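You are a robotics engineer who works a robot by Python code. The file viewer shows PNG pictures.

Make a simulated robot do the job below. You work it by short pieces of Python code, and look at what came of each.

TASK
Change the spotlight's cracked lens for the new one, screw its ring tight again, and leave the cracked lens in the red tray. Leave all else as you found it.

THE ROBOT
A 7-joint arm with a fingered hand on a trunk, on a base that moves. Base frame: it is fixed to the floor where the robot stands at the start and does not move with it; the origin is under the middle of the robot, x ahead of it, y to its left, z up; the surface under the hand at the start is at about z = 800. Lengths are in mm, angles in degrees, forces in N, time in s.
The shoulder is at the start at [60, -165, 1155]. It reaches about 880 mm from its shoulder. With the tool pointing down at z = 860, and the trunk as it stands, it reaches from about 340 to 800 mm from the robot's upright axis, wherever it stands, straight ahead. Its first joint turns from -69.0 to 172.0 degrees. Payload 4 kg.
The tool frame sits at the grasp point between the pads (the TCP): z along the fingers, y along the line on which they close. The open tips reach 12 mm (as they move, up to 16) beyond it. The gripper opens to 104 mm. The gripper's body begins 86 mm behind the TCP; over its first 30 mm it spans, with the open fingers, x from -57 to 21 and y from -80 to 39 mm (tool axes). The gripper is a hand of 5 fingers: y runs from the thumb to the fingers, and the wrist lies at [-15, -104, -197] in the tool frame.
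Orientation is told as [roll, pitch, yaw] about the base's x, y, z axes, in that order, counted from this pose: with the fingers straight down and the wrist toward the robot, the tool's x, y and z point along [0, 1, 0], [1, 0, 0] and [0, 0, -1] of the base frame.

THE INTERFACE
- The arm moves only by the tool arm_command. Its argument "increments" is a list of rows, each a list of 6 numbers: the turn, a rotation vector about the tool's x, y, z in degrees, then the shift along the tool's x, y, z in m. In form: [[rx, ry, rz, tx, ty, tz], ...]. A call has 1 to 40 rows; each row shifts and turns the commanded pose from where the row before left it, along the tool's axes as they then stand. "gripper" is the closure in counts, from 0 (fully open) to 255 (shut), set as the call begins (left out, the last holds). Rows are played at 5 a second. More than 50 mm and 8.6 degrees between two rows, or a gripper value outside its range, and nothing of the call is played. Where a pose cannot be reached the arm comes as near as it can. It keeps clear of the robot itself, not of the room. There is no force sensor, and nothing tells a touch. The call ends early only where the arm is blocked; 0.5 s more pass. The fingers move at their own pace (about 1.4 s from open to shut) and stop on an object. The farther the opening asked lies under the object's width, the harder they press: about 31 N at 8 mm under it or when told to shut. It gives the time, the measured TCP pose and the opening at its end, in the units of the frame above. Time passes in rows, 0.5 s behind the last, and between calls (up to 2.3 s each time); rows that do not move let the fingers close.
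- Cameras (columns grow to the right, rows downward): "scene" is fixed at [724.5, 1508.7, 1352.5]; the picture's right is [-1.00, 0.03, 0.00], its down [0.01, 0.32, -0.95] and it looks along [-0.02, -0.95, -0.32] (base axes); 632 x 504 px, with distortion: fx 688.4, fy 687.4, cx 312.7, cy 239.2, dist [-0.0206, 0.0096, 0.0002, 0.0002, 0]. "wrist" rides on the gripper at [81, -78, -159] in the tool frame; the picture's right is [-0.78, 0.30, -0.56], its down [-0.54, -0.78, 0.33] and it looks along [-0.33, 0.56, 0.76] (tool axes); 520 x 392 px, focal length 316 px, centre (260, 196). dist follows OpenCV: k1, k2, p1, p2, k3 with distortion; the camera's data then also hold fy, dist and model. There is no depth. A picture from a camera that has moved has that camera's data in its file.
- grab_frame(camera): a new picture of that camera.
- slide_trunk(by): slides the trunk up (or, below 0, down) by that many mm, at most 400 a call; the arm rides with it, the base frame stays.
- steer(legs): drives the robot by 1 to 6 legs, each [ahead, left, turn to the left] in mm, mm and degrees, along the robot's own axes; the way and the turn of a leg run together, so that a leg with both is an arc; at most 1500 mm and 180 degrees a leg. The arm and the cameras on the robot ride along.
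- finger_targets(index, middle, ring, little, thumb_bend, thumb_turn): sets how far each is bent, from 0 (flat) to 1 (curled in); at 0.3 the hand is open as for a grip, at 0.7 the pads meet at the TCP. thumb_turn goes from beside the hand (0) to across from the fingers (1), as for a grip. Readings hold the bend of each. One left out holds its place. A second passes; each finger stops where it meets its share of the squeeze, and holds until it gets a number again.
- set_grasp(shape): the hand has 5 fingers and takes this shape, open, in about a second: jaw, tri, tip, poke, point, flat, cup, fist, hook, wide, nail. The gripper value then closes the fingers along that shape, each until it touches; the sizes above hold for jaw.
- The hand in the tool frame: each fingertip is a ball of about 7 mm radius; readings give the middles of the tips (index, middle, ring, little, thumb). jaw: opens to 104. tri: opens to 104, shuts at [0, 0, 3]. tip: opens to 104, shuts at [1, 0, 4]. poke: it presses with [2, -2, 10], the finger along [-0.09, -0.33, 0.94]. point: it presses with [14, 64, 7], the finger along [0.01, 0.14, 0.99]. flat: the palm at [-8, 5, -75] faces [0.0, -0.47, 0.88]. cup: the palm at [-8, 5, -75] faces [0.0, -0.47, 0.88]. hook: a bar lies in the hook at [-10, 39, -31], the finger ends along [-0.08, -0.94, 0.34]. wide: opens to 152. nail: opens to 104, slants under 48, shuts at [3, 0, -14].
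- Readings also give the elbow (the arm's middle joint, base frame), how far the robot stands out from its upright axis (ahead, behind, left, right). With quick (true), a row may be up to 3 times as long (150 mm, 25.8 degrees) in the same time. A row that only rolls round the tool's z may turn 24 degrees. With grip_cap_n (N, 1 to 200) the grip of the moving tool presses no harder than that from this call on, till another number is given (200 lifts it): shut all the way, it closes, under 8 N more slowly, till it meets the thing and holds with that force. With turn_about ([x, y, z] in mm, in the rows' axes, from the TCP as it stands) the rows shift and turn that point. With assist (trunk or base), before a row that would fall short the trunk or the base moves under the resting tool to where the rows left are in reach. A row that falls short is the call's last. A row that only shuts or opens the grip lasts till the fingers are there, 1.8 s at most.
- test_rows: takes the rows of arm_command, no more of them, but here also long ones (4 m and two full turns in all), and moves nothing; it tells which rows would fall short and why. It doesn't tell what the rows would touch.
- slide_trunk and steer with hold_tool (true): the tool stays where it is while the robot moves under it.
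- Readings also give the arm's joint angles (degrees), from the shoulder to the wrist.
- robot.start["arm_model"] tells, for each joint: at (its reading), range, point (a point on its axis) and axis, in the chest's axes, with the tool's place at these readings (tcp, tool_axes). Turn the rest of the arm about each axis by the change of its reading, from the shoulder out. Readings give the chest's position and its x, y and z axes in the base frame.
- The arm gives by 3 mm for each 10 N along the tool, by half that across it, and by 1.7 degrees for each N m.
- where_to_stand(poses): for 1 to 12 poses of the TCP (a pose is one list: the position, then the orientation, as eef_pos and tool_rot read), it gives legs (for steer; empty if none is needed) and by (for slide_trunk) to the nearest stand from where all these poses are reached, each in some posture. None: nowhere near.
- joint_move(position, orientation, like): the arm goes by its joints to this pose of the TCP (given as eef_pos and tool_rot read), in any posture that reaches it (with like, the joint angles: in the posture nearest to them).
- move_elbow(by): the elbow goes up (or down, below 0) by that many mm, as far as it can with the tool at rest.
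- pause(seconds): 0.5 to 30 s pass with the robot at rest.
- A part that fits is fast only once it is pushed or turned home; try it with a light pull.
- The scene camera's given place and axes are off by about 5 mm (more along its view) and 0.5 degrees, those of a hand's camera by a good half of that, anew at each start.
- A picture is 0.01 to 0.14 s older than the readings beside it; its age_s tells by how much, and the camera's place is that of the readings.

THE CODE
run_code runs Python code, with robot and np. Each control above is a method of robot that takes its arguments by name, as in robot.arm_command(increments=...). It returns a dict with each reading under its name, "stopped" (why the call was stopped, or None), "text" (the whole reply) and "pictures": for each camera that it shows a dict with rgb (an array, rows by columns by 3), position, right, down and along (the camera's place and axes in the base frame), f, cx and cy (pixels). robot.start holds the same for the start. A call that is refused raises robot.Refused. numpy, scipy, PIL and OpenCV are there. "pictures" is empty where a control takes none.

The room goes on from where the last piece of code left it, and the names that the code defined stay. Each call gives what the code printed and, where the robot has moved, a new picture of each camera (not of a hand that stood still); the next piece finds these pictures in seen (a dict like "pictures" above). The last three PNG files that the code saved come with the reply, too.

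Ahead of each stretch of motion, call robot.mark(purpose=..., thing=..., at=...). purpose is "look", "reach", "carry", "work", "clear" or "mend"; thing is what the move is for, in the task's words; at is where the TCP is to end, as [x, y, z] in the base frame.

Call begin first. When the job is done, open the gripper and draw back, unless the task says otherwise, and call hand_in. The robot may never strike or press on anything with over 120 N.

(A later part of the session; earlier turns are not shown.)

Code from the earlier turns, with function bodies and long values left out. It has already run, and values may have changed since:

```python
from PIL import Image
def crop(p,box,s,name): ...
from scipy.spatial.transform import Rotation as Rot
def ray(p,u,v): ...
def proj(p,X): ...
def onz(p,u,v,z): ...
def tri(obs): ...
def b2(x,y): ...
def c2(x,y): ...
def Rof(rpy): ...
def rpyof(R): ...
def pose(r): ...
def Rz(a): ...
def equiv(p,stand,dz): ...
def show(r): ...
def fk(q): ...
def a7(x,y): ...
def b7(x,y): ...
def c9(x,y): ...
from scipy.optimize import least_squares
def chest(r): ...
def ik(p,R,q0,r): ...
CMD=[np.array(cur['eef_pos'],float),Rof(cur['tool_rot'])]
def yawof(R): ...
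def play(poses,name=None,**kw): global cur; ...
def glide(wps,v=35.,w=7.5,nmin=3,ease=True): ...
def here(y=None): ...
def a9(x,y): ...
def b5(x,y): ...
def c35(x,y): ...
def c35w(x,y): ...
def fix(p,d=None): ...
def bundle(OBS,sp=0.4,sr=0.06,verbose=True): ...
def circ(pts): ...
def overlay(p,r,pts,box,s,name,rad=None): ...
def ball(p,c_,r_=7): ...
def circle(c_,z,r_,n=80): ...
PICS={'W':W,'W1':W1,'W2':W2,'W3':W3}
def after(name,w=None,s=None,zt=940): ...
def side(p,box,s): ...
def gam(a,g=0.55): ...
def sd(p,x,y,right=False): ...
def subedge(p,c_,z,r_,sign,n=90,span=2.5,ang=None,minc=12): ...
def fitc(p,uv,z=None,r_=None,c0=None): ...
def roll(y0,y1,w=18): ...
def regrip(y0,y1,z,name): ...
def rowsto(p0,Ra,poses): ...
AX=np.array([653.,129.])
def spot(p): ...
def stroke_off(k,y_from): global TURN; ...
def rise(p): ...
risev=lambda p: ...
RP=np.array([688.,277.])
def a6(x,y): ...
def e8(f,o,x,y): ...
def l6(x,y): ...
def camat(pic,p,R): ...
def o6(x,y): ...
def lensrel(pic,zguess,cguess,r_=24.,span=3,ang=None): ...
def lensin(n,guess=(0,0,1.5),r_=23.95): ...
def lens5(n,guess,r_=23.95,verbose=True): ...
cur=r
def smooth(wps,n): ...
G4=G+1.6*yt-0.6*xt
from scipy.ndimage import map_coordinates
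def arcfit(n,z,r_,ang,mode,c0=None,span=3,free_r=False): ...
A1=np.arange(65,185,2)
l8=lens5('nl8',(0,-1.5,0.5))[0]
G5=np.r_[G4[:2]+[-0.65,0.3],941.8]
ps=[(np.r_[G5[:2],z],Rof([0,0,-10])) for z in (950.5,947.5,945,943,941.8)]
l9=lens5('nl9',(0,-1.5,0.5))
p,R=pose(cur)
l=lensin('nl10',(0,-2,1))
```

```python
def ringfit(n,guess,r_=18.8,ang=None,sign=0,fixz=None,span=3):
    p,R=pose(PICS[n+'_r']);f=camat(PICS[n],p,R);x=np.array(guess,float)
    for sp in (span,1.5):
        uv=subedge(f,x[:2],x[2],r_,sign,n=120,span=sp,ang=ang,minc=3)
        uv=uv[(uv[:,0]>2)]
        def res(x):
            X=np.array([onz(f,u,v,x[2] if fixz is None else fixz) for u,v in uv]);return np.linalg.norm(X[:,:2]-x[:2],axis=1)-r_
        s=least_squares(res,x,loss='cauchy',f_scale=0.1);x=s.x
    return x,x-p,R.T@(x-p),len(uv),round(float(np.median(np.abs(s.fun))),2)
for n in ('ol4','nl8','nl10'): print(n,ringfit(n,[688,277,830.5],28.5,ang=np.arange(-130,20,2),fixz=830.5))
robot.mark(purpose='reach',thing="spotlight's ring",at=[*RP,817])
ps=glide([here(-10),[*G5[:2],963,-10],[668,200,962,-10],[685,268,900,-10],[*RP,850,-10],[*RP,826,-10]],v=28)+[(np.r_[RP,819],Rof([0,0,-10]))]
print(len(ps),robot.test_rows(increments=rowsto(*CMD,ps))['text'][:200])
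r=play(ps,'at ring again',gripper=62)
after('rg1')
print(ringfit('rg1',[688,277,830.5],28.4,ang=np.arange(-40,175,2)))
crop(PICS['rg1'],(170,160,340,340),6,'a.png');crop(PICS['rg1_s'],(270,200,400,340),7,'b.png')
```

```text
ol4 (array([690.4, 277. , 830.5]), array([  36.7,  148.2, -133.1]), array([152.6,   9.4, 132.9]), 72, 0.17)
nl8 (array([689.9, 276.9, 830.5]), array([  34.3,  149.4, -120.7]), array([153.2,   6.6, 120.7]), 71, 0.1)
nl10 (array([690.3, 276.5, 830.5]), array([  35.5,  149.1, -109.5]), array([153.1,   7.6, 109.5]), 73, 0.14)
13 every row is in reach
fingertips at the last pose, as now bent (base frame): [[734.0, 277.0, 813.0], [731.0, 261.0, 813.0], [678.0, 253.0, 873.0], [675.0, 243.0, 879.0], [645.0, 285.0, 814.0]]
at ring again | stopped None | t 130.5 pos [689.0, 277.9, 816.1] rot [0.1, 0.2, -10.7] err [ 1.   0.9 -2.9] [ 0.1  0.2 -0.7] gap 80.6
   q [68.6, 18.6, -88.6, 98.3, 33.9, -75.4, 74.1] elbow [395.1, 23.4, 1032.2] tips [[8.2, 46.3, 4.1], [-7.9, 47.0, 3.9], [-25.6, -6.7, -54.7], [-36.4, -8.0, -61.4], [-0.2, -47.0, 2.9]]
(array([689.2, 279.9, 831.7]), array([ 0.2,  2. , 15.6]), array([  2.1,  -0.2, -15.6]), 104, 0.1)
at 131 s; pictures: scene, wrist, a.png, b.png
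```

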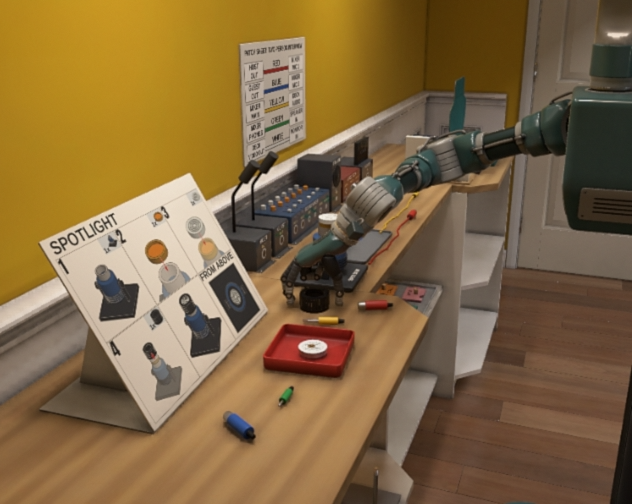

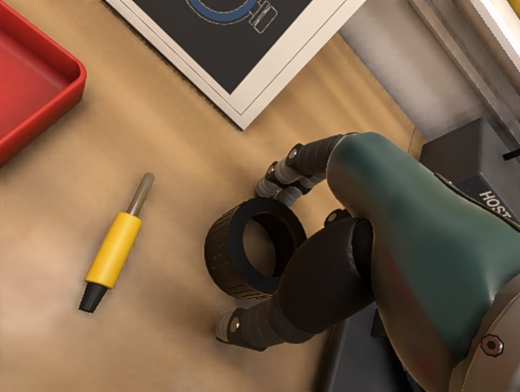

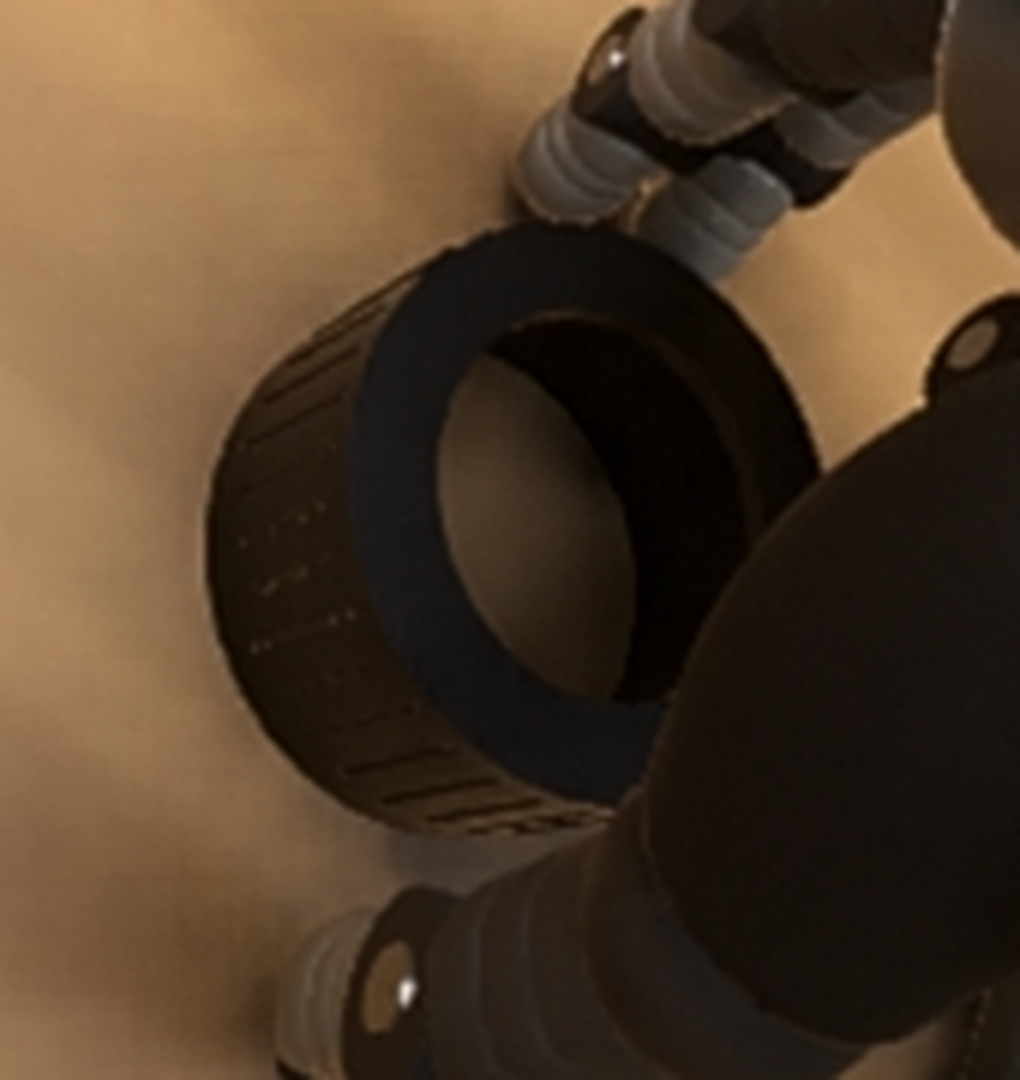

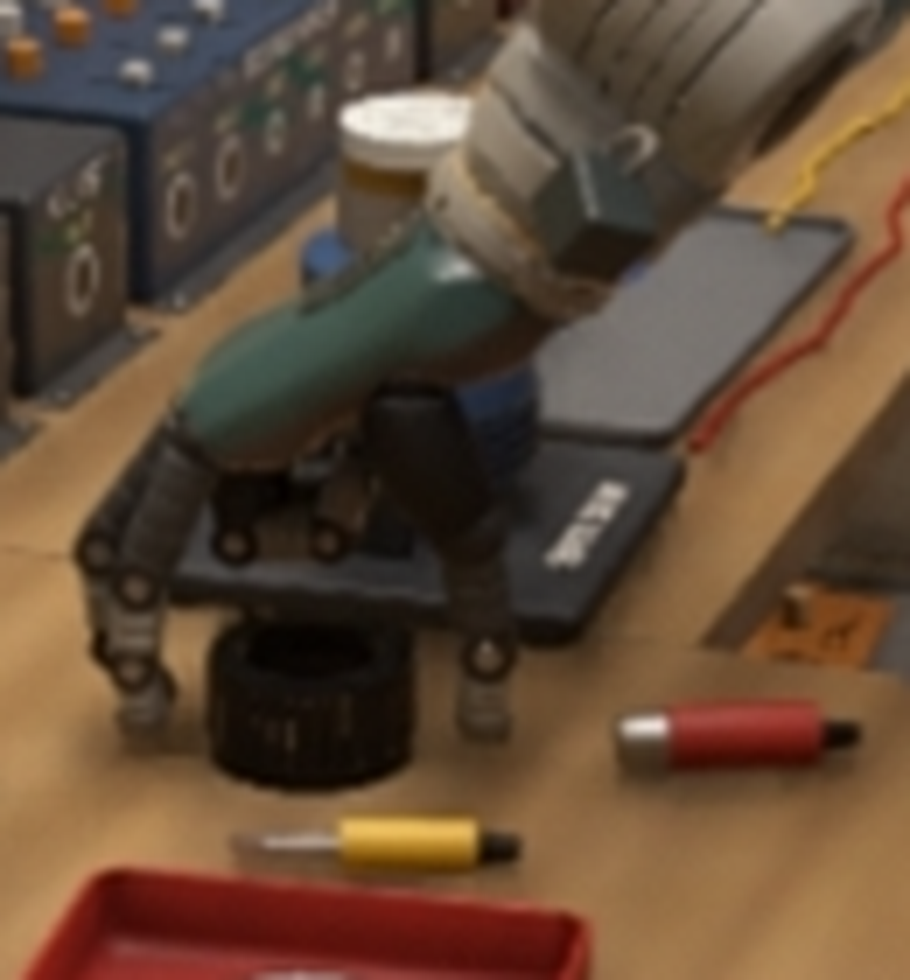

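```python
r=play([(CMD[0].copy(),CMD[1].copy())],'grip ring again',gripper=255)
if r['finger_gap']>47: r=robot.pause(seconds=0.5);cur=r;print(r['finger_gap'])
after('rg2');print(ringfit('rg2',[688.5,278.5,831],28.4,ang=np.arange(-40,150,2)))
crop(PICS['rg2'],(170,160,340,340),6,'c.png')
AXC=np.array([653.,129.])
ps=glide([here(-10),[*RP,850,-8],[686,268,905,20],[672,205,968,80],[*AXC,968,130]],v=24,w=8.2)
chk=ps+[(np.r_[AXC,931],Rof([0,0,130]))]+[(np.r_[AXC,931],Rof([0,0,130-20*i])) for i in range(1,13)]
t=robot.test_rows(increments=rowsto(*CMD,chk))['text'];print(len(ps),t[:300])
if t.startswith('every') and 38<cur['finger_gap']<56:
    robot.mark(purpose='carry',thing="spotlight's ring",at=[*AXC,966])
    r=play(ps,'ring over stack')
    after('rg3')
    crop(PICS['rg3'],(150,170,320,340),6,'a.png');crop(PICS['rg3_s'],(290,170,370,260),10,'b.png')
```

```text
grip ring again | stopped None | t 132.2 pos [688.8, 277.7, 816.0] rot [0.0, 0.2, -10.7] err [ 0.8  0.7 -3. ] [ 0.   0.2 -0.7] gap 48.4
   q [68.6, 18.6, -88.6, 98.4, 33.9, -75.4, 74.1] elbow [398.4, 22.8, 1033.4] tips [[8.4, 30.9, 3.2], [-8.6, 30.2, 4.2], [-25.2, -7.2, -56.6], [-36.4, -9.0, -63.3], [-0.1, -34.1, 2.4]]
41.7
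(array([687.3, 281.2, 831.9]), array([-1.5,  3.5, 15.8]), array([  3.1,  -2.2, -15.8]), 89, 0.11)
21 every row is in reach
fingertips at the last pose, as now bent (base frame): [[651.0, 98.0, 925.0], [635.0, 105.0, 925.0], [632.0, 144.0, 991.0], [622.0, 149.0, 996.0], [665.0, 161.0, 926.0]]
ring over stack | stopped None | t 137.5 pos [653.9, 128.9, 965.7] rot [0.4, -0.1, 129.7] err [ 0.9 -0.1 -2.3] [-0.2  0.4 -0.3] gap 41.0
   q [85.9, 19.1, -78.7, 54.4, 115.7, -110.9, -108.8] elbow [414.6, 10.2, 1138.3] tips [[7.7, 30.3, 4.2], [-10.0, 28.9, 4.2], [-24.3, -4.9, -64.7], [-36.6, -5.0, -71.3], [-0.1, -34.1, 2.4]]
at 137 s; pictures: scene, wrist, c.png, a.png, b.png
```

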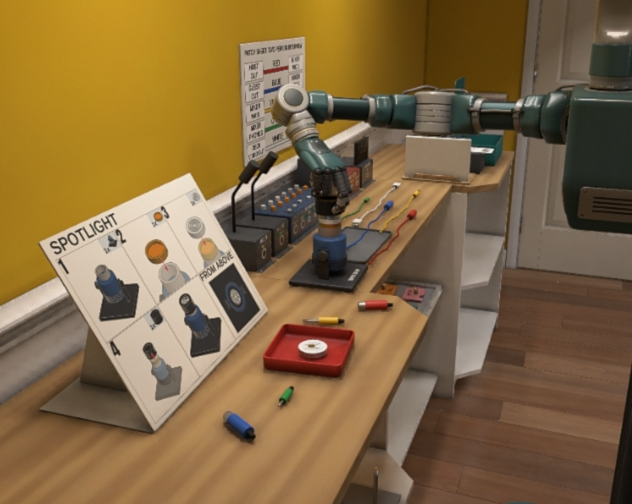

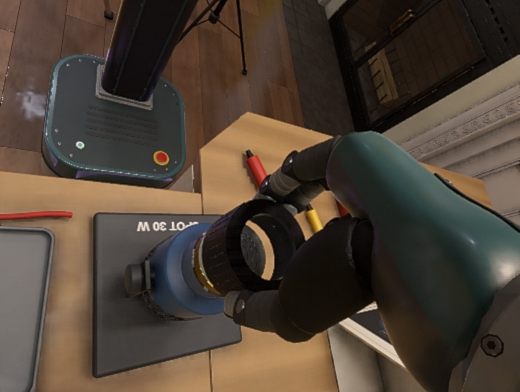

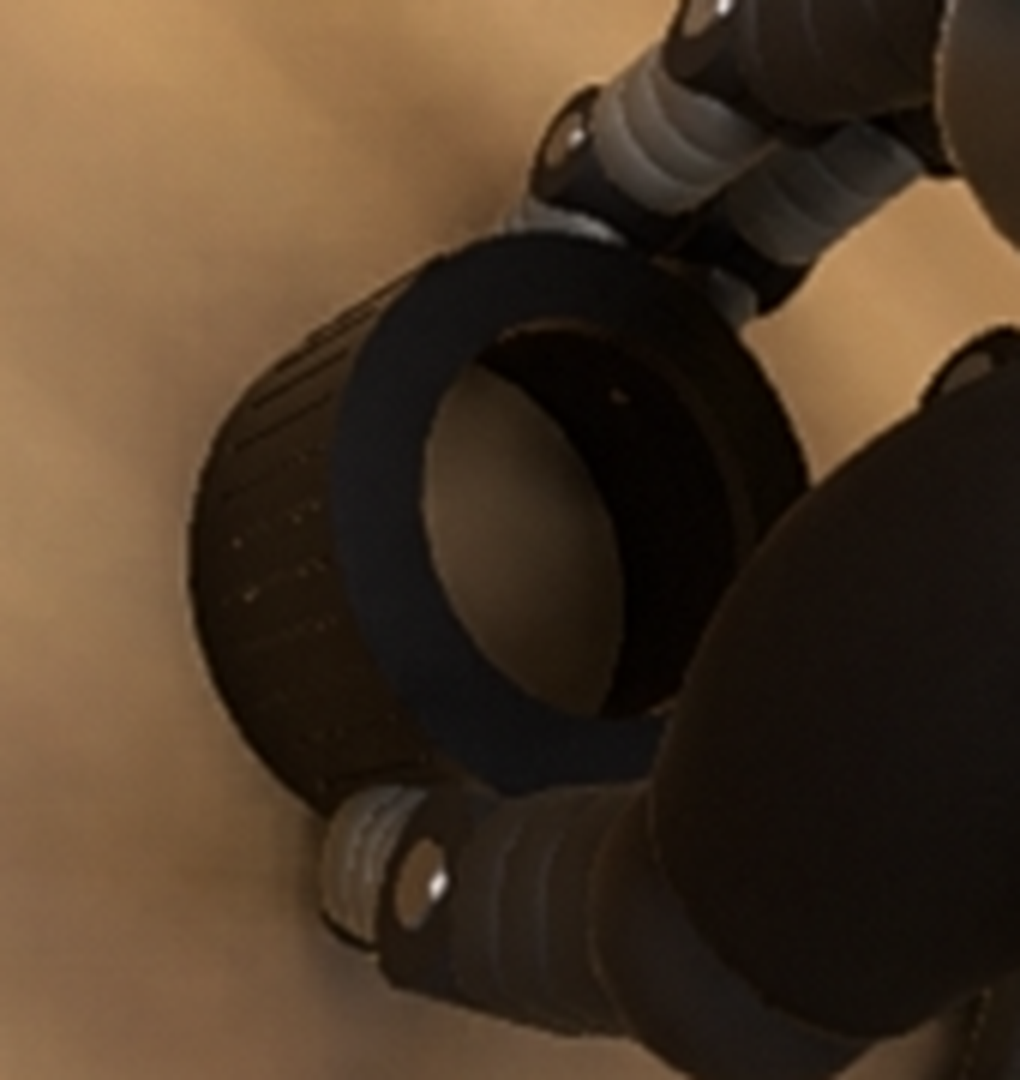

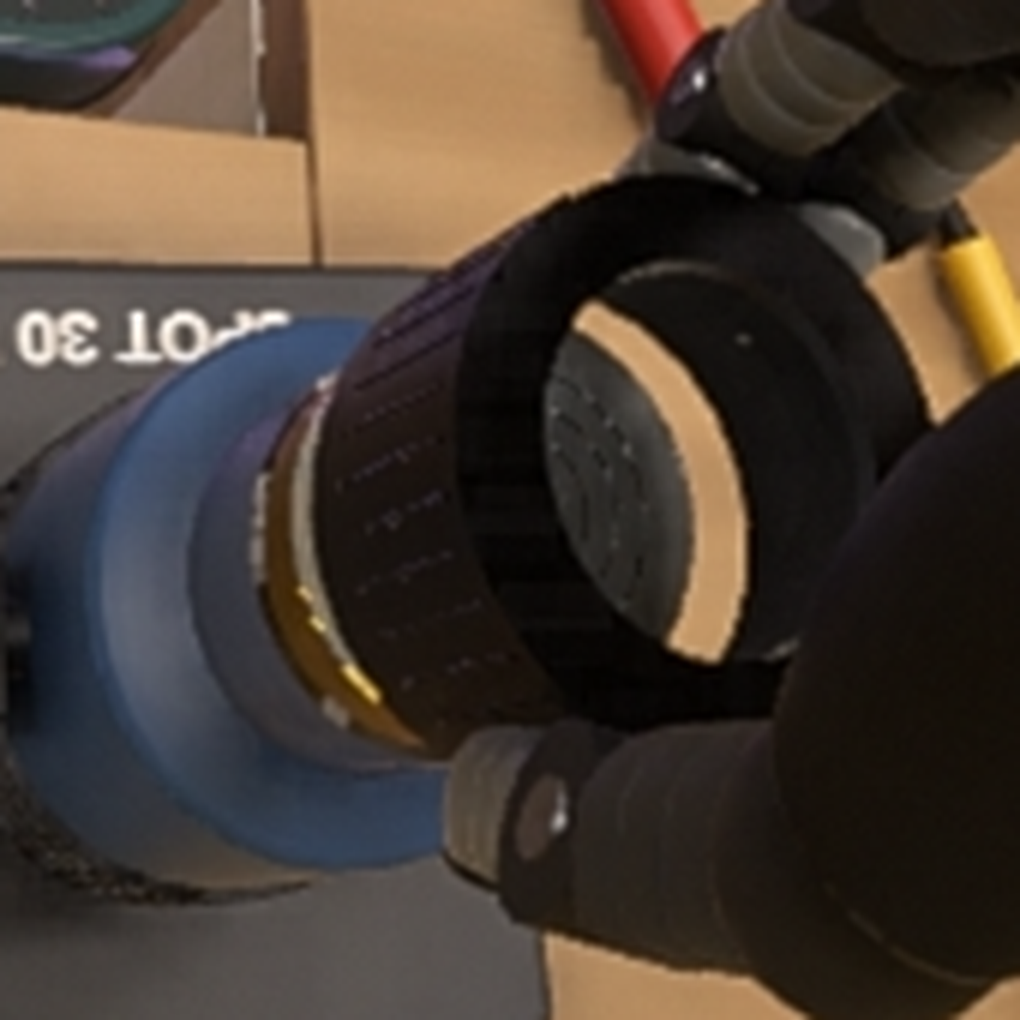

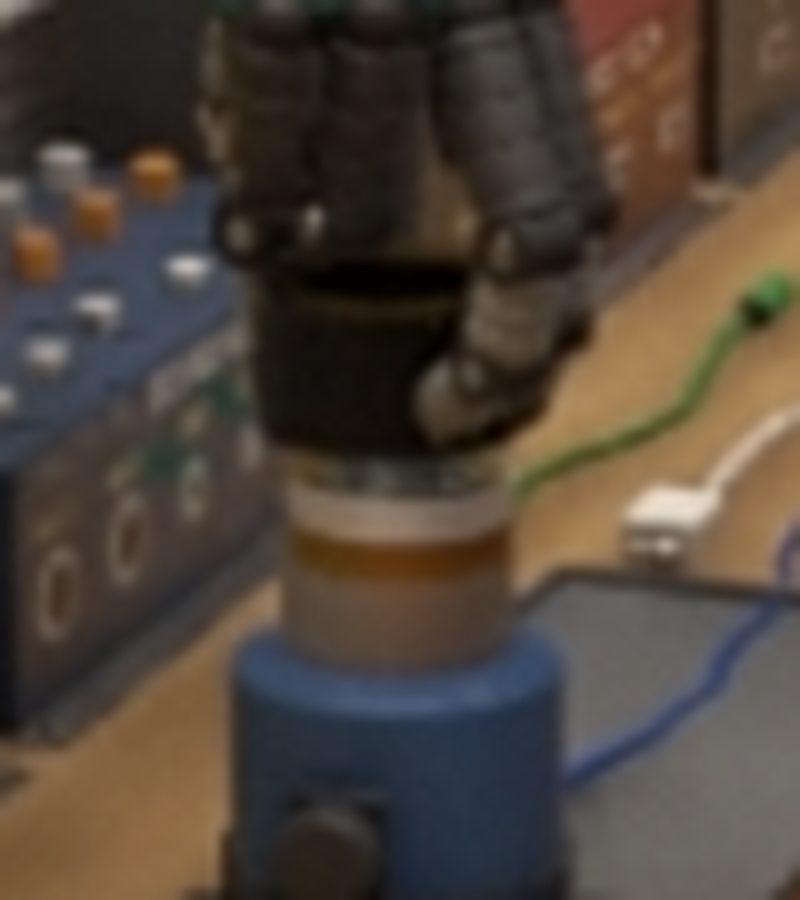

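```python
def toolcam(n): return camat(PICS[n],np.zeros(3),np.eye(3))   # tool frame, z down
def rpts(x,r_,dz,ang):
    Rt=Rot.from_rotvec([x[3],x[4],0],degrees=True).as_matrix();t=np.radians(ang)
    r_=np.broadcast_to(r_,t.shape)
    return x[:3]+np.c_[r_*np.cos(t),r_*np.sin(t),np.full(len(t),dz)]@Rt.T
ARC={'ti':np.arange(-100,18,3.),'bo':np.arange(-58,30,3.),'bi':np.arange(95,182,3.),'to':np.r_[np.arange(38,62,3.),np.arange(135,165,3.)],'tn':np.arange(-65,20,3.)}
def ringpose(n,x0,geo,free=(),fixtilt=False,draw=None,use=('ti','bo','bi','to','tn')):
    f=toolcam(n);g=np.log(f['rgb'].astype(float)+10);x=np.array(x0,float);geo=dict(geo)
    def circ_(k,geo): return {'ti':(geo['ri'],0),'bo':(geo['ro'],geo['h']),'bi':(geo['rb'],geo['h']),'to':(geo['ro'],0),'tn':(geo['ro'],0)}[k]
    for sp in (2.5,1.3,0.9):
        E=[]
        for k in use:
            r_,dz=circ_(k,geo)
            for a in ARC[k]:
                q=proj(f,rpts(x,r_+np.linspace(-sp,sp,41),dz,np.full(41,a)))
                v=np.stack([map_coordinates(np.exp(g[...,c]),[q[:,1],q[:,0]],order=3) for c in range(3)],-1)
                d=np.linalg.norm(np.gradient(v,axis=0),axis=1);i=np.argmax(d)
                if 1<i<39 and d[i]*40/(2*sp)>6: E.append((k,q[i]))
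        rays=[ray(f,*q) for k,q in E];O=rays[0][0];D=np.array([d for o,d in rays])
        def res(y):
            gg=dict(geo);gg.update(dict(zip(free,y[5:])))
            Rt=Rot.from_rotvec([y[3],y[4],0],degrees=True).as_matrix()
            o=Rt.T@(O-y[:3]);d=D@Rt;rz=np.array([circ_(k,gg) for k,q in E])
            X=o+d*((rz[:,1]-o[2])/d[:,2])[:,None]
            return np.r_[np.linalg.norm(X[:,:2],axis=1)-rz[:,0],(y[3:5]*(30 if fixtilt else 0.02))]
        s=least_squares(res,np.r_[x,[geo[k] for k in free]],loss='cauchy',f_scale=0.15);x=s.x[:5];geo.update(dict(zip(free,s.x[5:])))
    if draw:
        im=dict(f);im['rgb']=gam(f['rgb'],0.6)
        overlay(im,None,[rpts(x,*circ_(k,geo),np.arange(0,360,4.)) for k in ('ti','bo','bi','to')],(190,185,320,310),8,draw)
    bot=rpts(x,0.,geo['h'],np.zeros(1))[0]
    return np.round(x,2).tolist(),np.round(bot,2).tolist(),{k:round(float(v),2) for k,v in geo.items()},len(E),round(float(np.median(np.abs(s.fun))),2)
GEO=dict(ri=18.8,ro=28.4,rb=25.7,h=31)
a=ringpose('rg1',[1.5,0,-15.5,0,0],GEO,free=('ro','rb','h'),fixtilt=True,draw='c.png');print(a);GEO=a[2]
for n,x0 in (('rg1',[1.5,0,-15.5,0,0]),('ringdown',[0.5,0,-15.5,0,0]),('lift',[0.5,0,-15.5,0,0]),('rg2',[3,-2,-15.5,0,0]),('rg3',[3,-2,-15.5,0,0])):
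    print(n,ringpose(n,x0,GEO,draw={'rg3':'a.png','lift':'b.png'}.get(n)))
for n in ('lift','rg3'):
    print(n,PICS[n+'_r']['eef_pos'],'rim',arcfit(n,921.5,24.5,A1,'ridge'),'neck base',arcfit(n,900,24.9,np.arange(75,200,2),'blue'))
```

```text
([3.36, -1.68, -18.03, -0.0, -0.0], [3.36, -1.68, 11.31], {'ri': 18.8, 'ro': 27.97, 'rb': 24.51, 'h': 29.34}, 138, 0.08)
rg1 ([3.39, -1.69, -18.05, 0.05, -0.1], [3.34, -1.71, 11.29], {'ri': 18.8, 'ro': 27.97, 'rb': 24.51, 'h': 29.34}, 138, 0.07)
ringdown ([3.18, -2.0, -19.36, 0.33, 0.84], [3.61, -2.17, 9.97], {'ri': 18.8, 'ro': 27.97, 'rb': 24.51, 'h': 29.34}, 137, 0.08)
lift ([3.47, -2.31, -19.9, 0.03, 0.04], [3.49, -2.33, 9.44], {'ri': 18.8, 'ro': 27.97, 'rb': 24.51, 'h': 29.34}, 136, 0.09)
rg2 ([4.52, -3.72, -18.41, 0.15, 0.06], [4.55, -3.8, 10.93], {'ri': 18.8, 'ro': 27.97, 'rb': 24.51, 'h': 29.34}, 140, 0.05)
rg3 ([4.12, -3.64, -18.08, -0.22, -0.03], [4.11, -3.52, 11.26], {'ri': 18.8, 'ro': 27.97, 'rb': 24.51, 'h': 29.34}, 140, 0.09)
lift [653.5, 128.0, 973.4] rim ([652.3, 126.73, 24.5], [-1.2, -1.27], 45, 0.19) neck base ([652.66, 128.7, 24.9], [-0.84, 0.7], 62, 0.09)
rg3 [653.9, 128.9, 965.7] rim ([654.66, 127.39, 24.5], [0.76, -1.51], 43, 0.34) neck base ([652.38, 128.84, 24.9], [-1.52, -0.06], 63, 0.15)
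at 137 s; pictures: c.png, b.png, a.png
```

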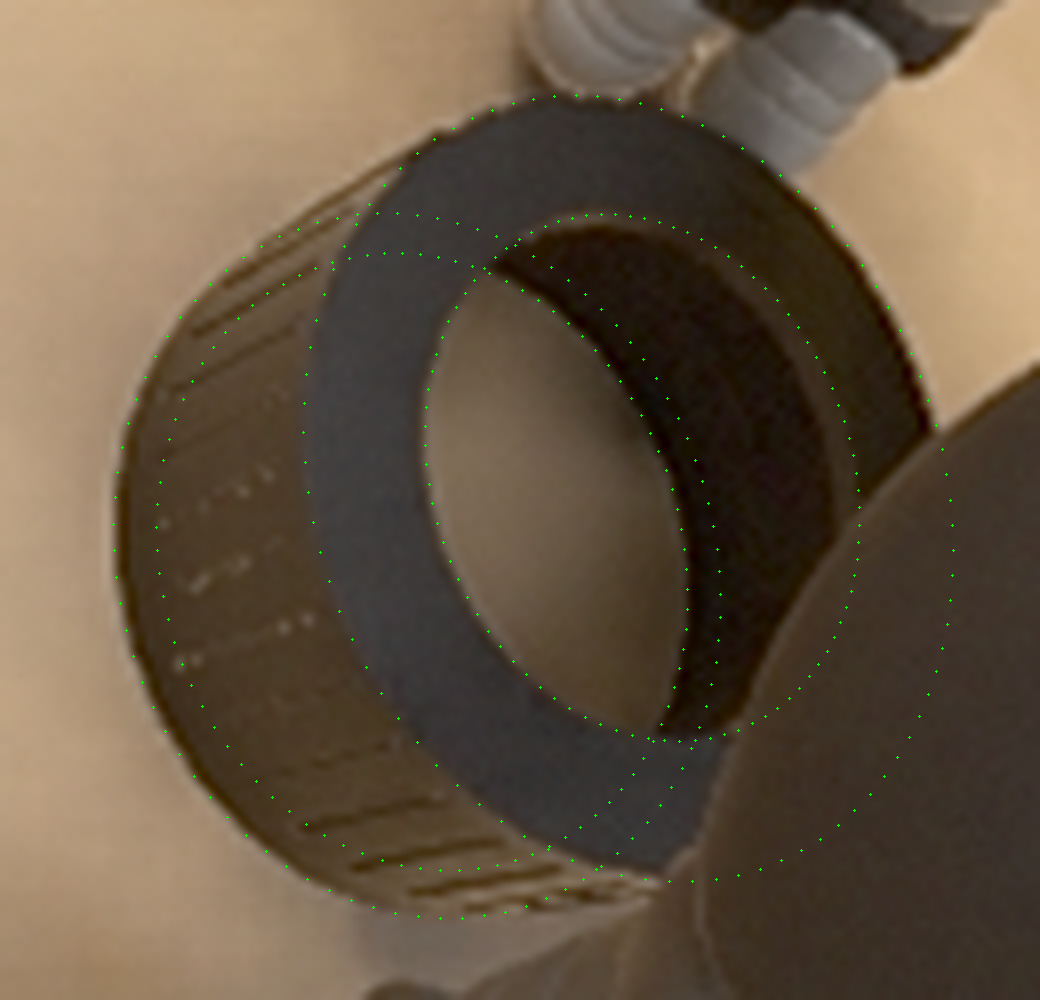

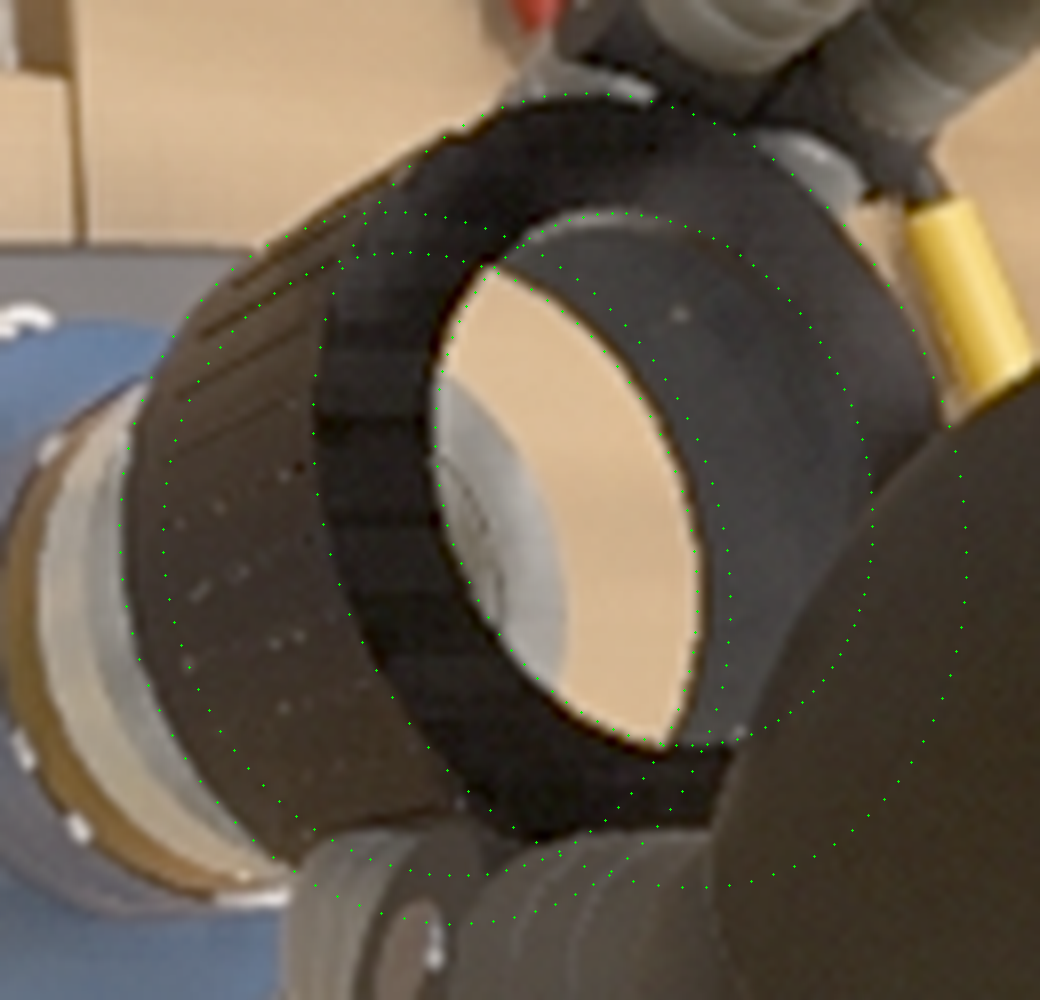

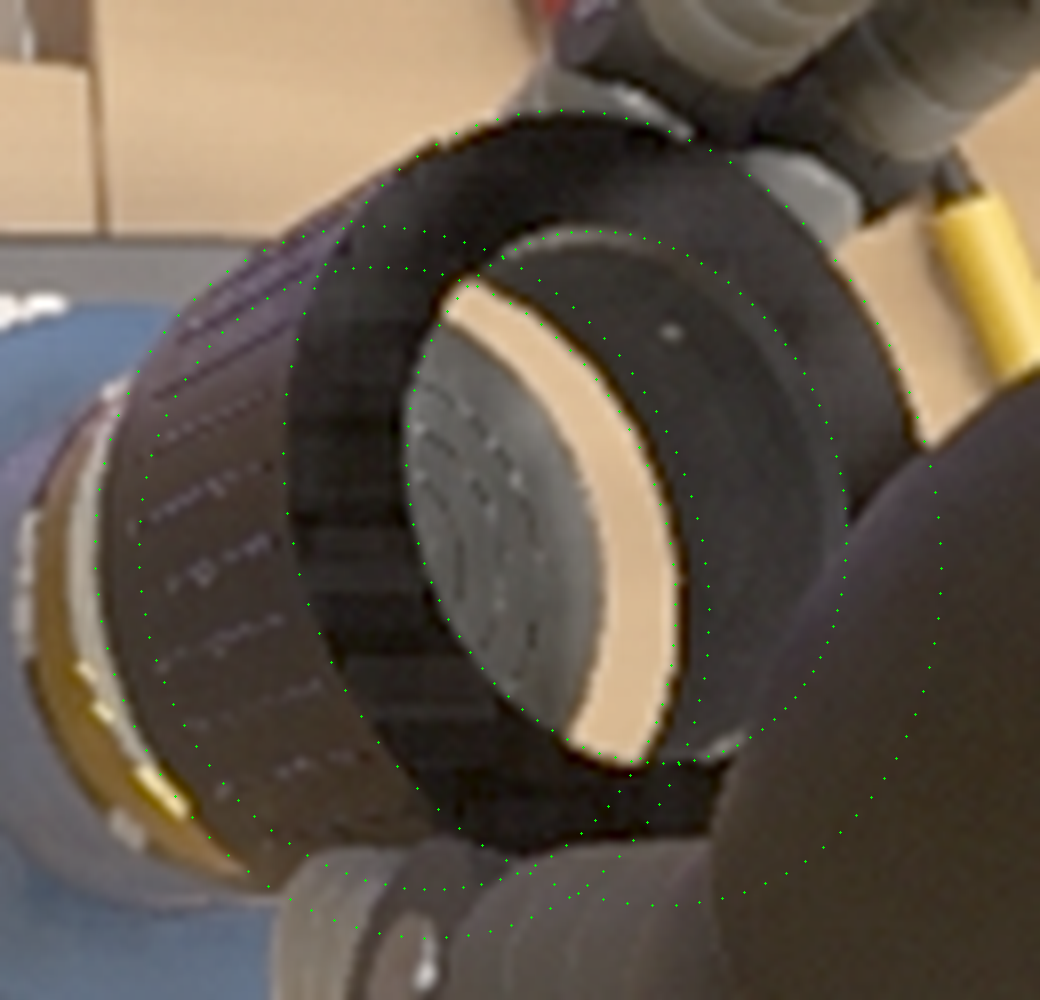

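```python
GEO=dict(ri=19.4,ro=28.87,rb=25.3,h=30.3)
def stackfit(n):
    p,R=pose(PICS[n+'_r']);f=camat(PICS[n],p,R);yaw=PICS[n+'_r']['tool_rot'][2]
    a=ringpose(n,[1.4,-1,-13.5,0,0],GEO,use=('ti','bo','bi','to','tn'));print('ring',a)
    print('ring bottom centre world',p+R@a[1],'rel',R@a[1])
    print('neck base',arcfit(n,900,24.9,np.arange(75,200,2),'blue'))
    return a
stackfit('rg3');stackfit('lift')
p,R=pose(PICS['rg3_r']);f=camat(PICS['rg3'],p,R)
uv=subedge(f,[652.2,128.9],940,23.95,1,ang=130+np.arange(-85,-12,2),span=3);print('lens far arc',fitc(f,uv,z=940,r_=23.95))
AXC=np.array([651.6,130.1])
robot.mark(purpose='carry',thing="spotlight's ring",at=[652.5,130,959])
ps=[(np.r_[AXC*k+CMD[0][:2]*(1-k),z],Rof([0,0,130])) for k,z in ((0.5,966),(1,963),(1,961.3))]
r=play(ps,'ring just above')
after('rg4');stackfit('rg4')
p,R=pose(cur);f=camat(PICS['rg4'],p,R)
uv=subedge(f,[652.2,128.9],940,23.95,1,ang=130+np.arange(-85,-12,2),span=2);print('lens far arc',len(uv) and fitc(f,uv,z=940,r_=23.95))
Image.fromarray(gam(side(PICS['rg4'],(180,185,320,315),8),0.65)).save('a.png');crop(PICS['rg4_s'],(300,180,360,250),14,'b.png')
```

```text
ring ([1.58, -1.14, -13.52, -0.24, -0.02], [1.57, -1.01, 16.78], {'ri': 19.4, 'ro': 28.87, 'rb': 25.3, 'h': 30.3}, 140, 0.09)
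ring bottom centre world [653.2 127.1 948.9] rel [ -0.7  -1.8 -16.8]
neck base ([652.38, 128.84, 24.9], [-1.52, -0.06], 63, 0.15)
ring ([0.92, 0.22, -15.41, 0.02, 0.04], [0.94, 0.21, 14.89], {'ri': 19.4, 'ro': 28.87, 'rb': 25.3, 'h': 30.3}, 136, 0.09)
ring bottom centre world [652.7 127.6 958.5] rel [ -0.8  -0.4 -14.9]
neck base ([652.66, 128.7, 24.9], [-0.84, 0.7], 62, 0.09)
lens far arc ([651.36, 128.29, 940.0, 23.95], 37, 0.09)
ring just above | stopped None | t 138.3 pos [651.4, 130.6, 959.1] rot [0.4, 0.0, 129.6] err [-0.2  0.5 -2.2] [-0.3  0.3 -0.4] gap 41.0
   q [85.2, 19.4, -78.7, 55.4, 115.4, -110.2, -108.4] elbow [413.0, 12.2, 1131.9] tips [[7.7, 30.3, 4.2], [-10.0, 28.9, 4.2], [-24.3, -4.9, -64.7], [-36.6, -5.0, -71.3], [-0.1, -34.1, 2.4]]
ring ([1.5, -1.01, -13.31, -0.27, -0.04], [1.48, -0.87, 16.99], {'ri': 19.4, 'ro': 28.87, 'rb': 25.3, 'h': 30.3}, 138, 0.09)
ring bottom centre world [650.7 128.9 942.1] rel [ -0.7  -1.7 -17. ]
neck base ([651.92, 129.07, 24.9], [0.52, -1.53], 62, 0.1)
lens far arc ([650.93, 128.21, 940.0, 23.95], 37, 0.08)
at 138 s; pictures: scene, wrist, a.png, b.png
```

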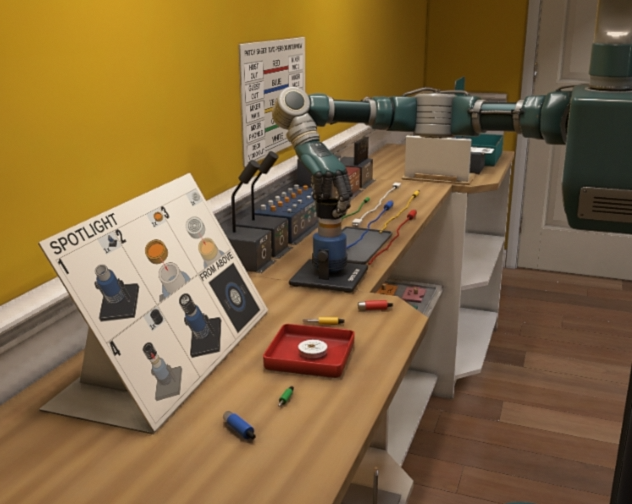

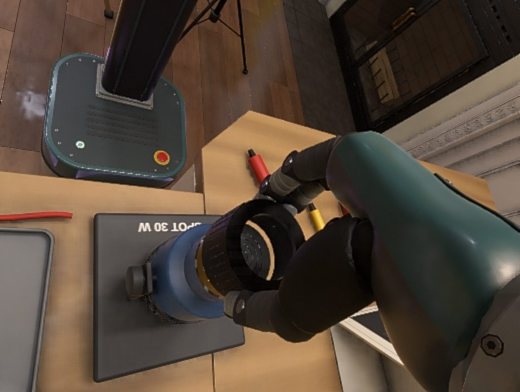

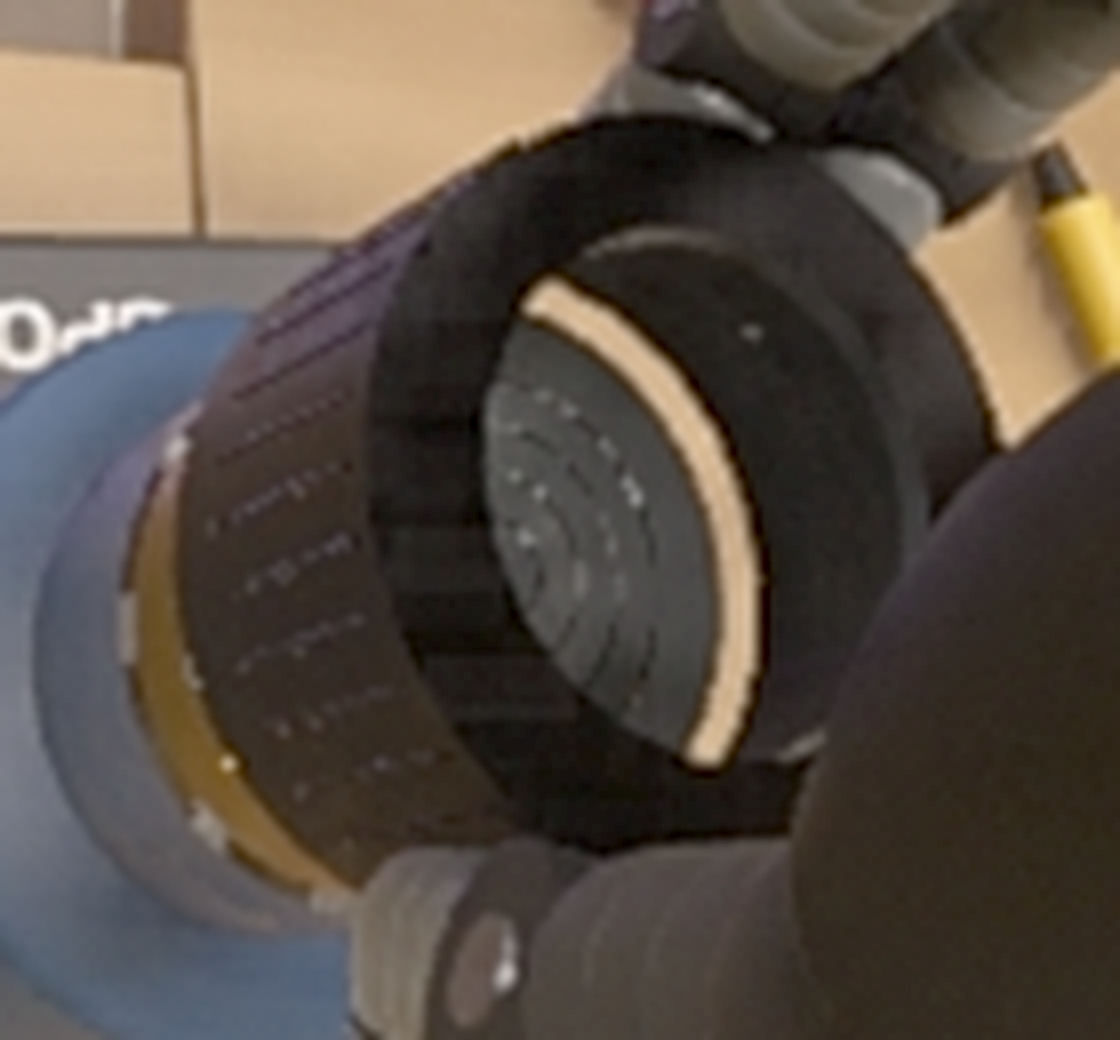

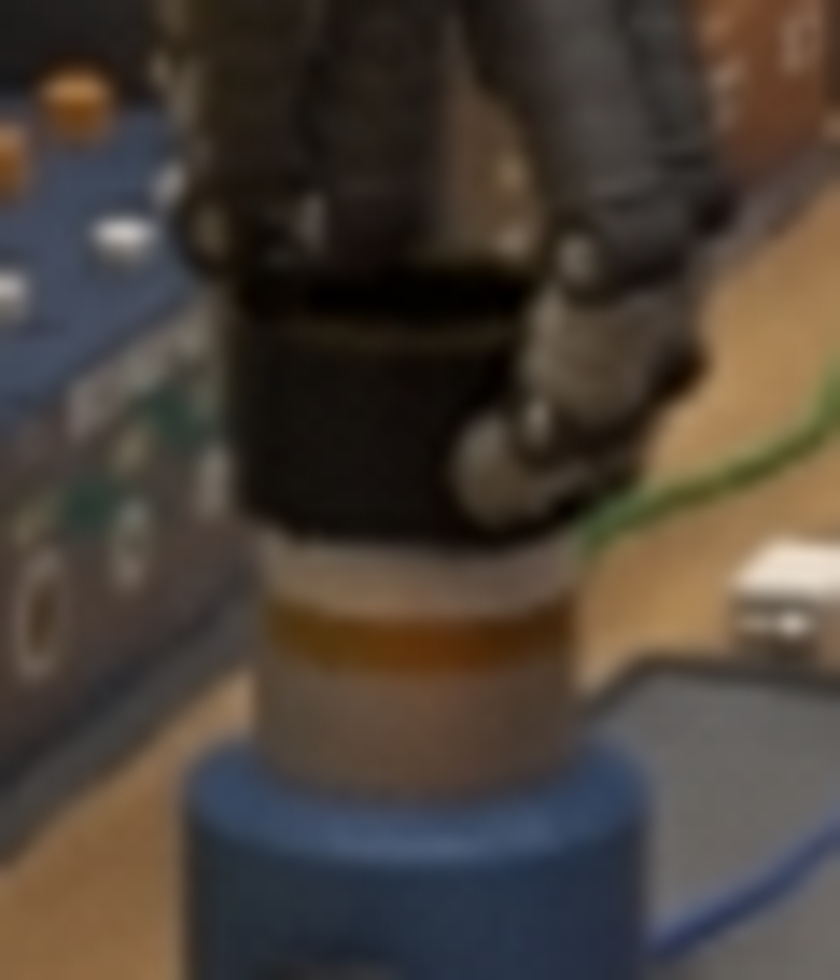

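```python
robot.mark(purpose='carry',thing="spotlight's ring",at=[652.5,129.6,932])
AXC=np.array([652.3,129.6])
for zs,xy in (((960,957.5,954.5,951.5),AXC),((948.5,945,941.5,938.5),AXC+[0.3,0])):
    r=play([(np.r_[xy,z],Rof([0,0,130])) for z in zs],'ring down %d'%zs[-1])
    if r['stopped'] or r['eef_pos'][2]-CMD[0][2]>0: break
after('rg5');stackfit('rg5')
Image.fromarray(gam(side(PICS['rg5'],(180,185,320,315),8),0.65)).save('a.png');crop(PICS['rg5_s'],(300,180,360,250),14,'b.png')
```

```text
ring down 951 | stopped None | t 139.6 pos [651.5, 128.7, 948.1] rot [0.0, 0.0, 129.6] err [-0.8 -0.9 -3.4] [ 0.   0.  -0.4] gap 40.4
   q [84.2, 19.6, -78.7, 55.4, 114.6, -109.3, -109.3] elbow [408.7, 12.4, 1127.3] tips [[8.6, 29.7, 4.0], [-7.6, 29.4, 3.5], [-24.3, -4.9, -64.7], [-36.6, -5.0, -71.3], [-0.9, -34.2, 3.4]]
ring down 938 | stopped None | t 140.5 pos [653.2, 130.2, 938.9] rot [-0.1, 0.0, 129.7] err [0.6 0.6 0.4] [ 0.1 -0.1 -0.3] gap 40.4
   q [83.2, 19.4, -78.8, 55.0, 113.8, -108.6, -110.1] elbow [412.1, 11.6, 1121.9] tips [[8.6, 29.7, 4.0], [-7.6, 29.4, 3.5], [-24.3, -4.9, -64.7], [-36.6, -5.0, -71.3], [-1.0, -34.2, 2.7]]
ring ([2.07, -1.51, -14.11, 0.5, -0.15], [1.99, -1.77, 16.19], {'ri': 19.4, 'ro': 28.87, 'rb': 25.3, 'h': 30.3}, 119, 0.11)
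ring bottom centre world [652.8 127.6 922.7] rel [ -0.4  -2.6 -16.2]
neck base ([652.37, 130.11, 24.9], [-0.83, -0.09], 58, 0.11)
at 141 s; pictures: scene, wrist, a.png, b.png
```

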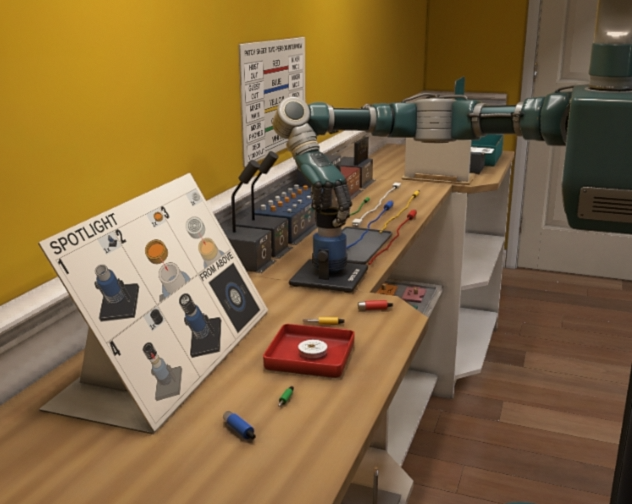

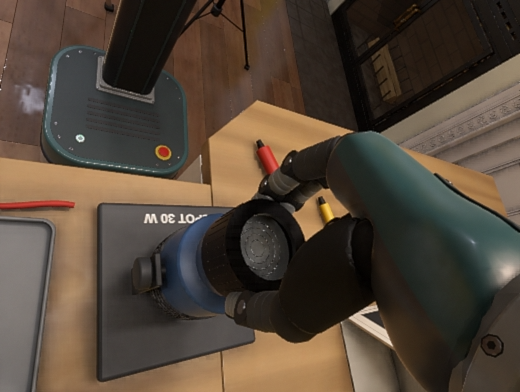

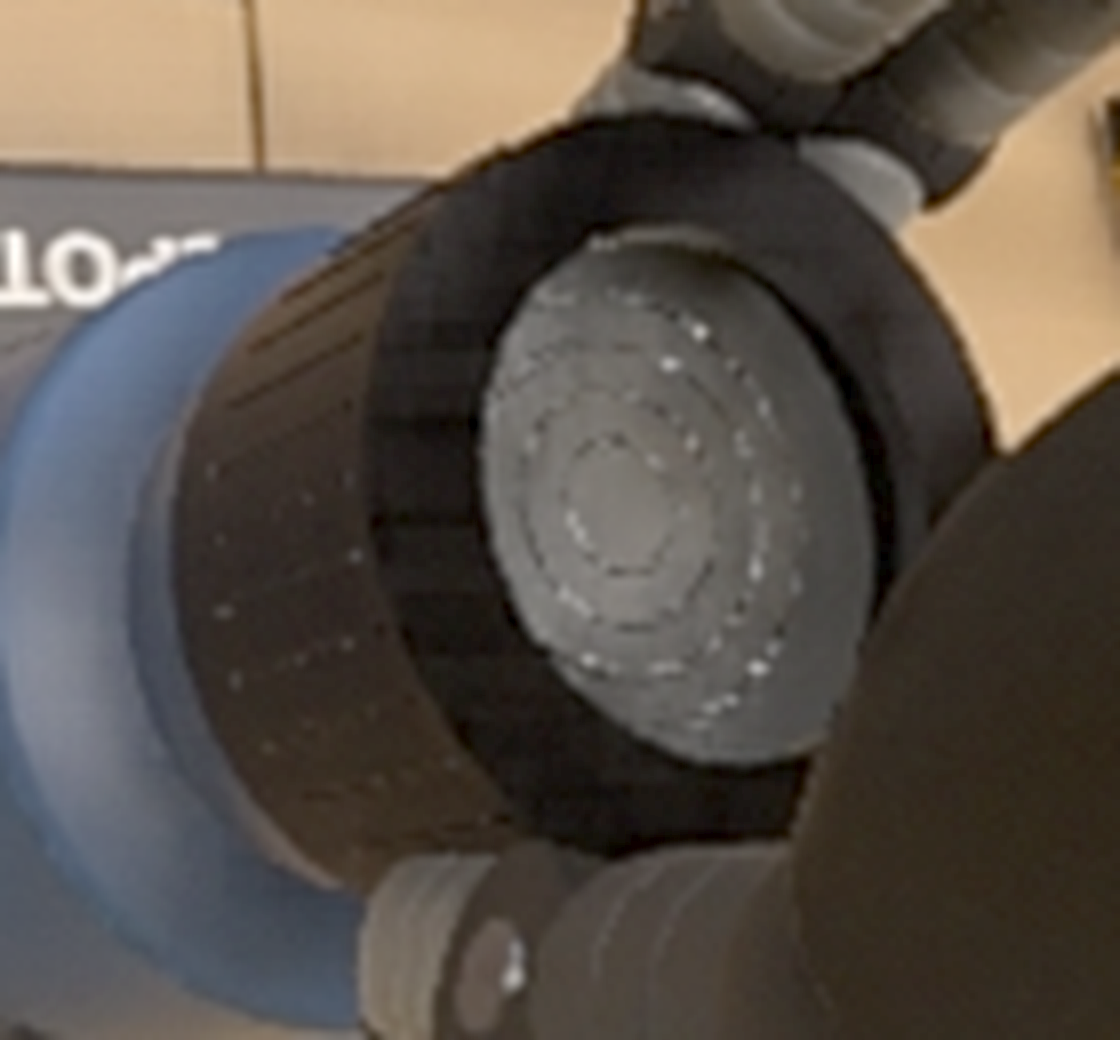

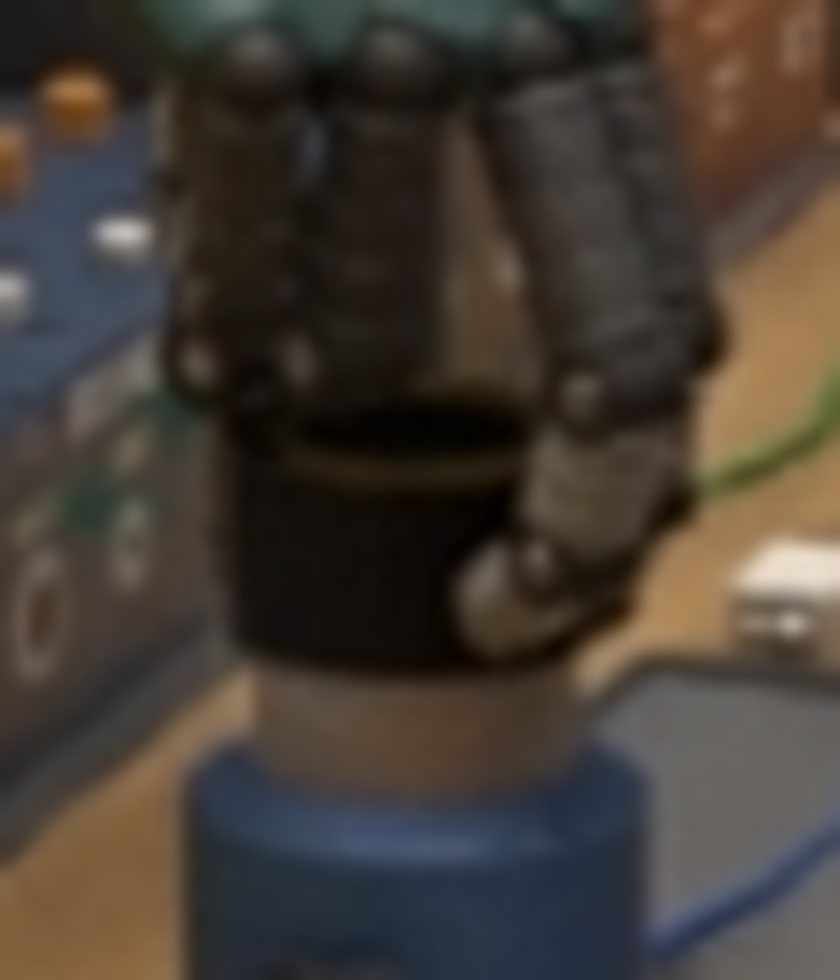

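```python
def toolarc(n,z,r_,ang,mode,c0=(0,0),sp0=3):
    f=toolcam(n);g=f['rgb'].astype(float);x=np.array(c0,float)
    for sp in (sp0,1.3):
        uv=[]
        for t in np.radians(ang):
            rr=r_+np.linspace(-sp,sp,61);q=proj(f,np.c_[x[0]+rr*np.cos(t),x[1]+rr*np.sin(t),np.full(61,z)])
            v=np.stack([map_coordinates(g[...,k],[q[:,1],q[:,0]],order=3) for k in range(3)],-1)
            d={'blue':np.gradient(v[:,2]),'dark':np.gradient(v.mean(1)),'any':np.linalg.norm(np.gradient(v,axis=0),axis=1),'unblue':-np.gradient(v[:,2]-v[:,0])}[mode];i=np.argmax(d)
            if 1<i<59: uv.append(q[i])
        X=np.array([onz(f,u,v,z) for u,v in uv])
        s=least_squares(lambda c_:np.linalg.norm(X[:,:2]-c_,axis=1)-r_,x,loss='cauchy',f_scale=0.15);x=s.x
    return x,len(uv),round(float(np.median(np.abs(s.fun))),2),np.array(uv)
def platez(n):
    return PICS[n+'_r']['eef_pos'][2]
ims=[]
for n in ('W12','W14','s5_1','lift','rg3','rg4','rg5'):
    a=ringpose(n,[1,-0.5,-14,0,0],GEO,use=('bo','to','tn','ti'),fixtilt=True)
    zb=a[1][2];tz=platez(n)
    nb=toolarc(n,tz-900,24.9,np.arange(-95,10,2),'blue') if n not in('W12','W14') else None
    bd=toolarc(n,tz-898,35,np.r_[np.arange(25,62,2),np.arange(-150,-112,2)],'unblue')
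    print(n,'tcp z',tz,'ring',a[1],'-> z',round(tz-zb,1),'neck',nb and (nb[0],nb[1],nb[2]),'body',bd[:3])
Image.fromarray(gam(np.hstack([side(PICS[n],(150,185,320,335),5) for n in ('s5_1','rg5')]),0.6)).save('a.png')
Image.fromarray(gam(np.hstack([side(PICS[n+'_s'],(308,195,352,245),12) for n in ('W14','s5_1','rg5')]),0.7)).save('b.png')
```

```text
W12 tcp z 931.1 ring [0.34, -0.22, 15.52] -> z 915.6 neck None body (array([0.9, 0. ]), 33, 0.17)
W14 tcp z 931.4 ring [1.4, 0.47, 16.29] -> z 915.1 neck None body (array([1.9, 0.1]), 32, 0.2)
s5_1 tcp z 934.7 ring [1.84, -0.93, 12.25] -> z 922.5 neck (array([1.6, 0.2]), 51, 0.07) body (array([ 2.1, -0.1]), 32, 0.18)
lift tcp z 973.4 ring [0.92, 0.21, 14.9] -> z 958.5 neck (array([0.3, 1.2]), 53, 0.08) body (array([1.5, 0.2]), 37, 0.11)
rg3 tcp z 965.7 ring [1.56, -1.14, 16.85] -> z 948.9 neck (array([0.8, 0.8]), 53, 0.12) body (array([1.4, 0.4]), 36, 0.09)
rg4 tcp z 959.1 ring [1.53, -1.06, 16.96] -> z 942.1 neck (array([ 0.2, -1.5]), 53, 0.08) body (array([ 1.2, -2.4]), 32, 0.13)
rg5 tcp z 938.9 ring [1.97, -1.35, 16.49] -> z 922.4 neck (array([0.8, 0.5]), 48, 0.09) body (array([1.2, 0.6]), 33, 0.16)
at 141 s; pictures: a.png, b.png
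```

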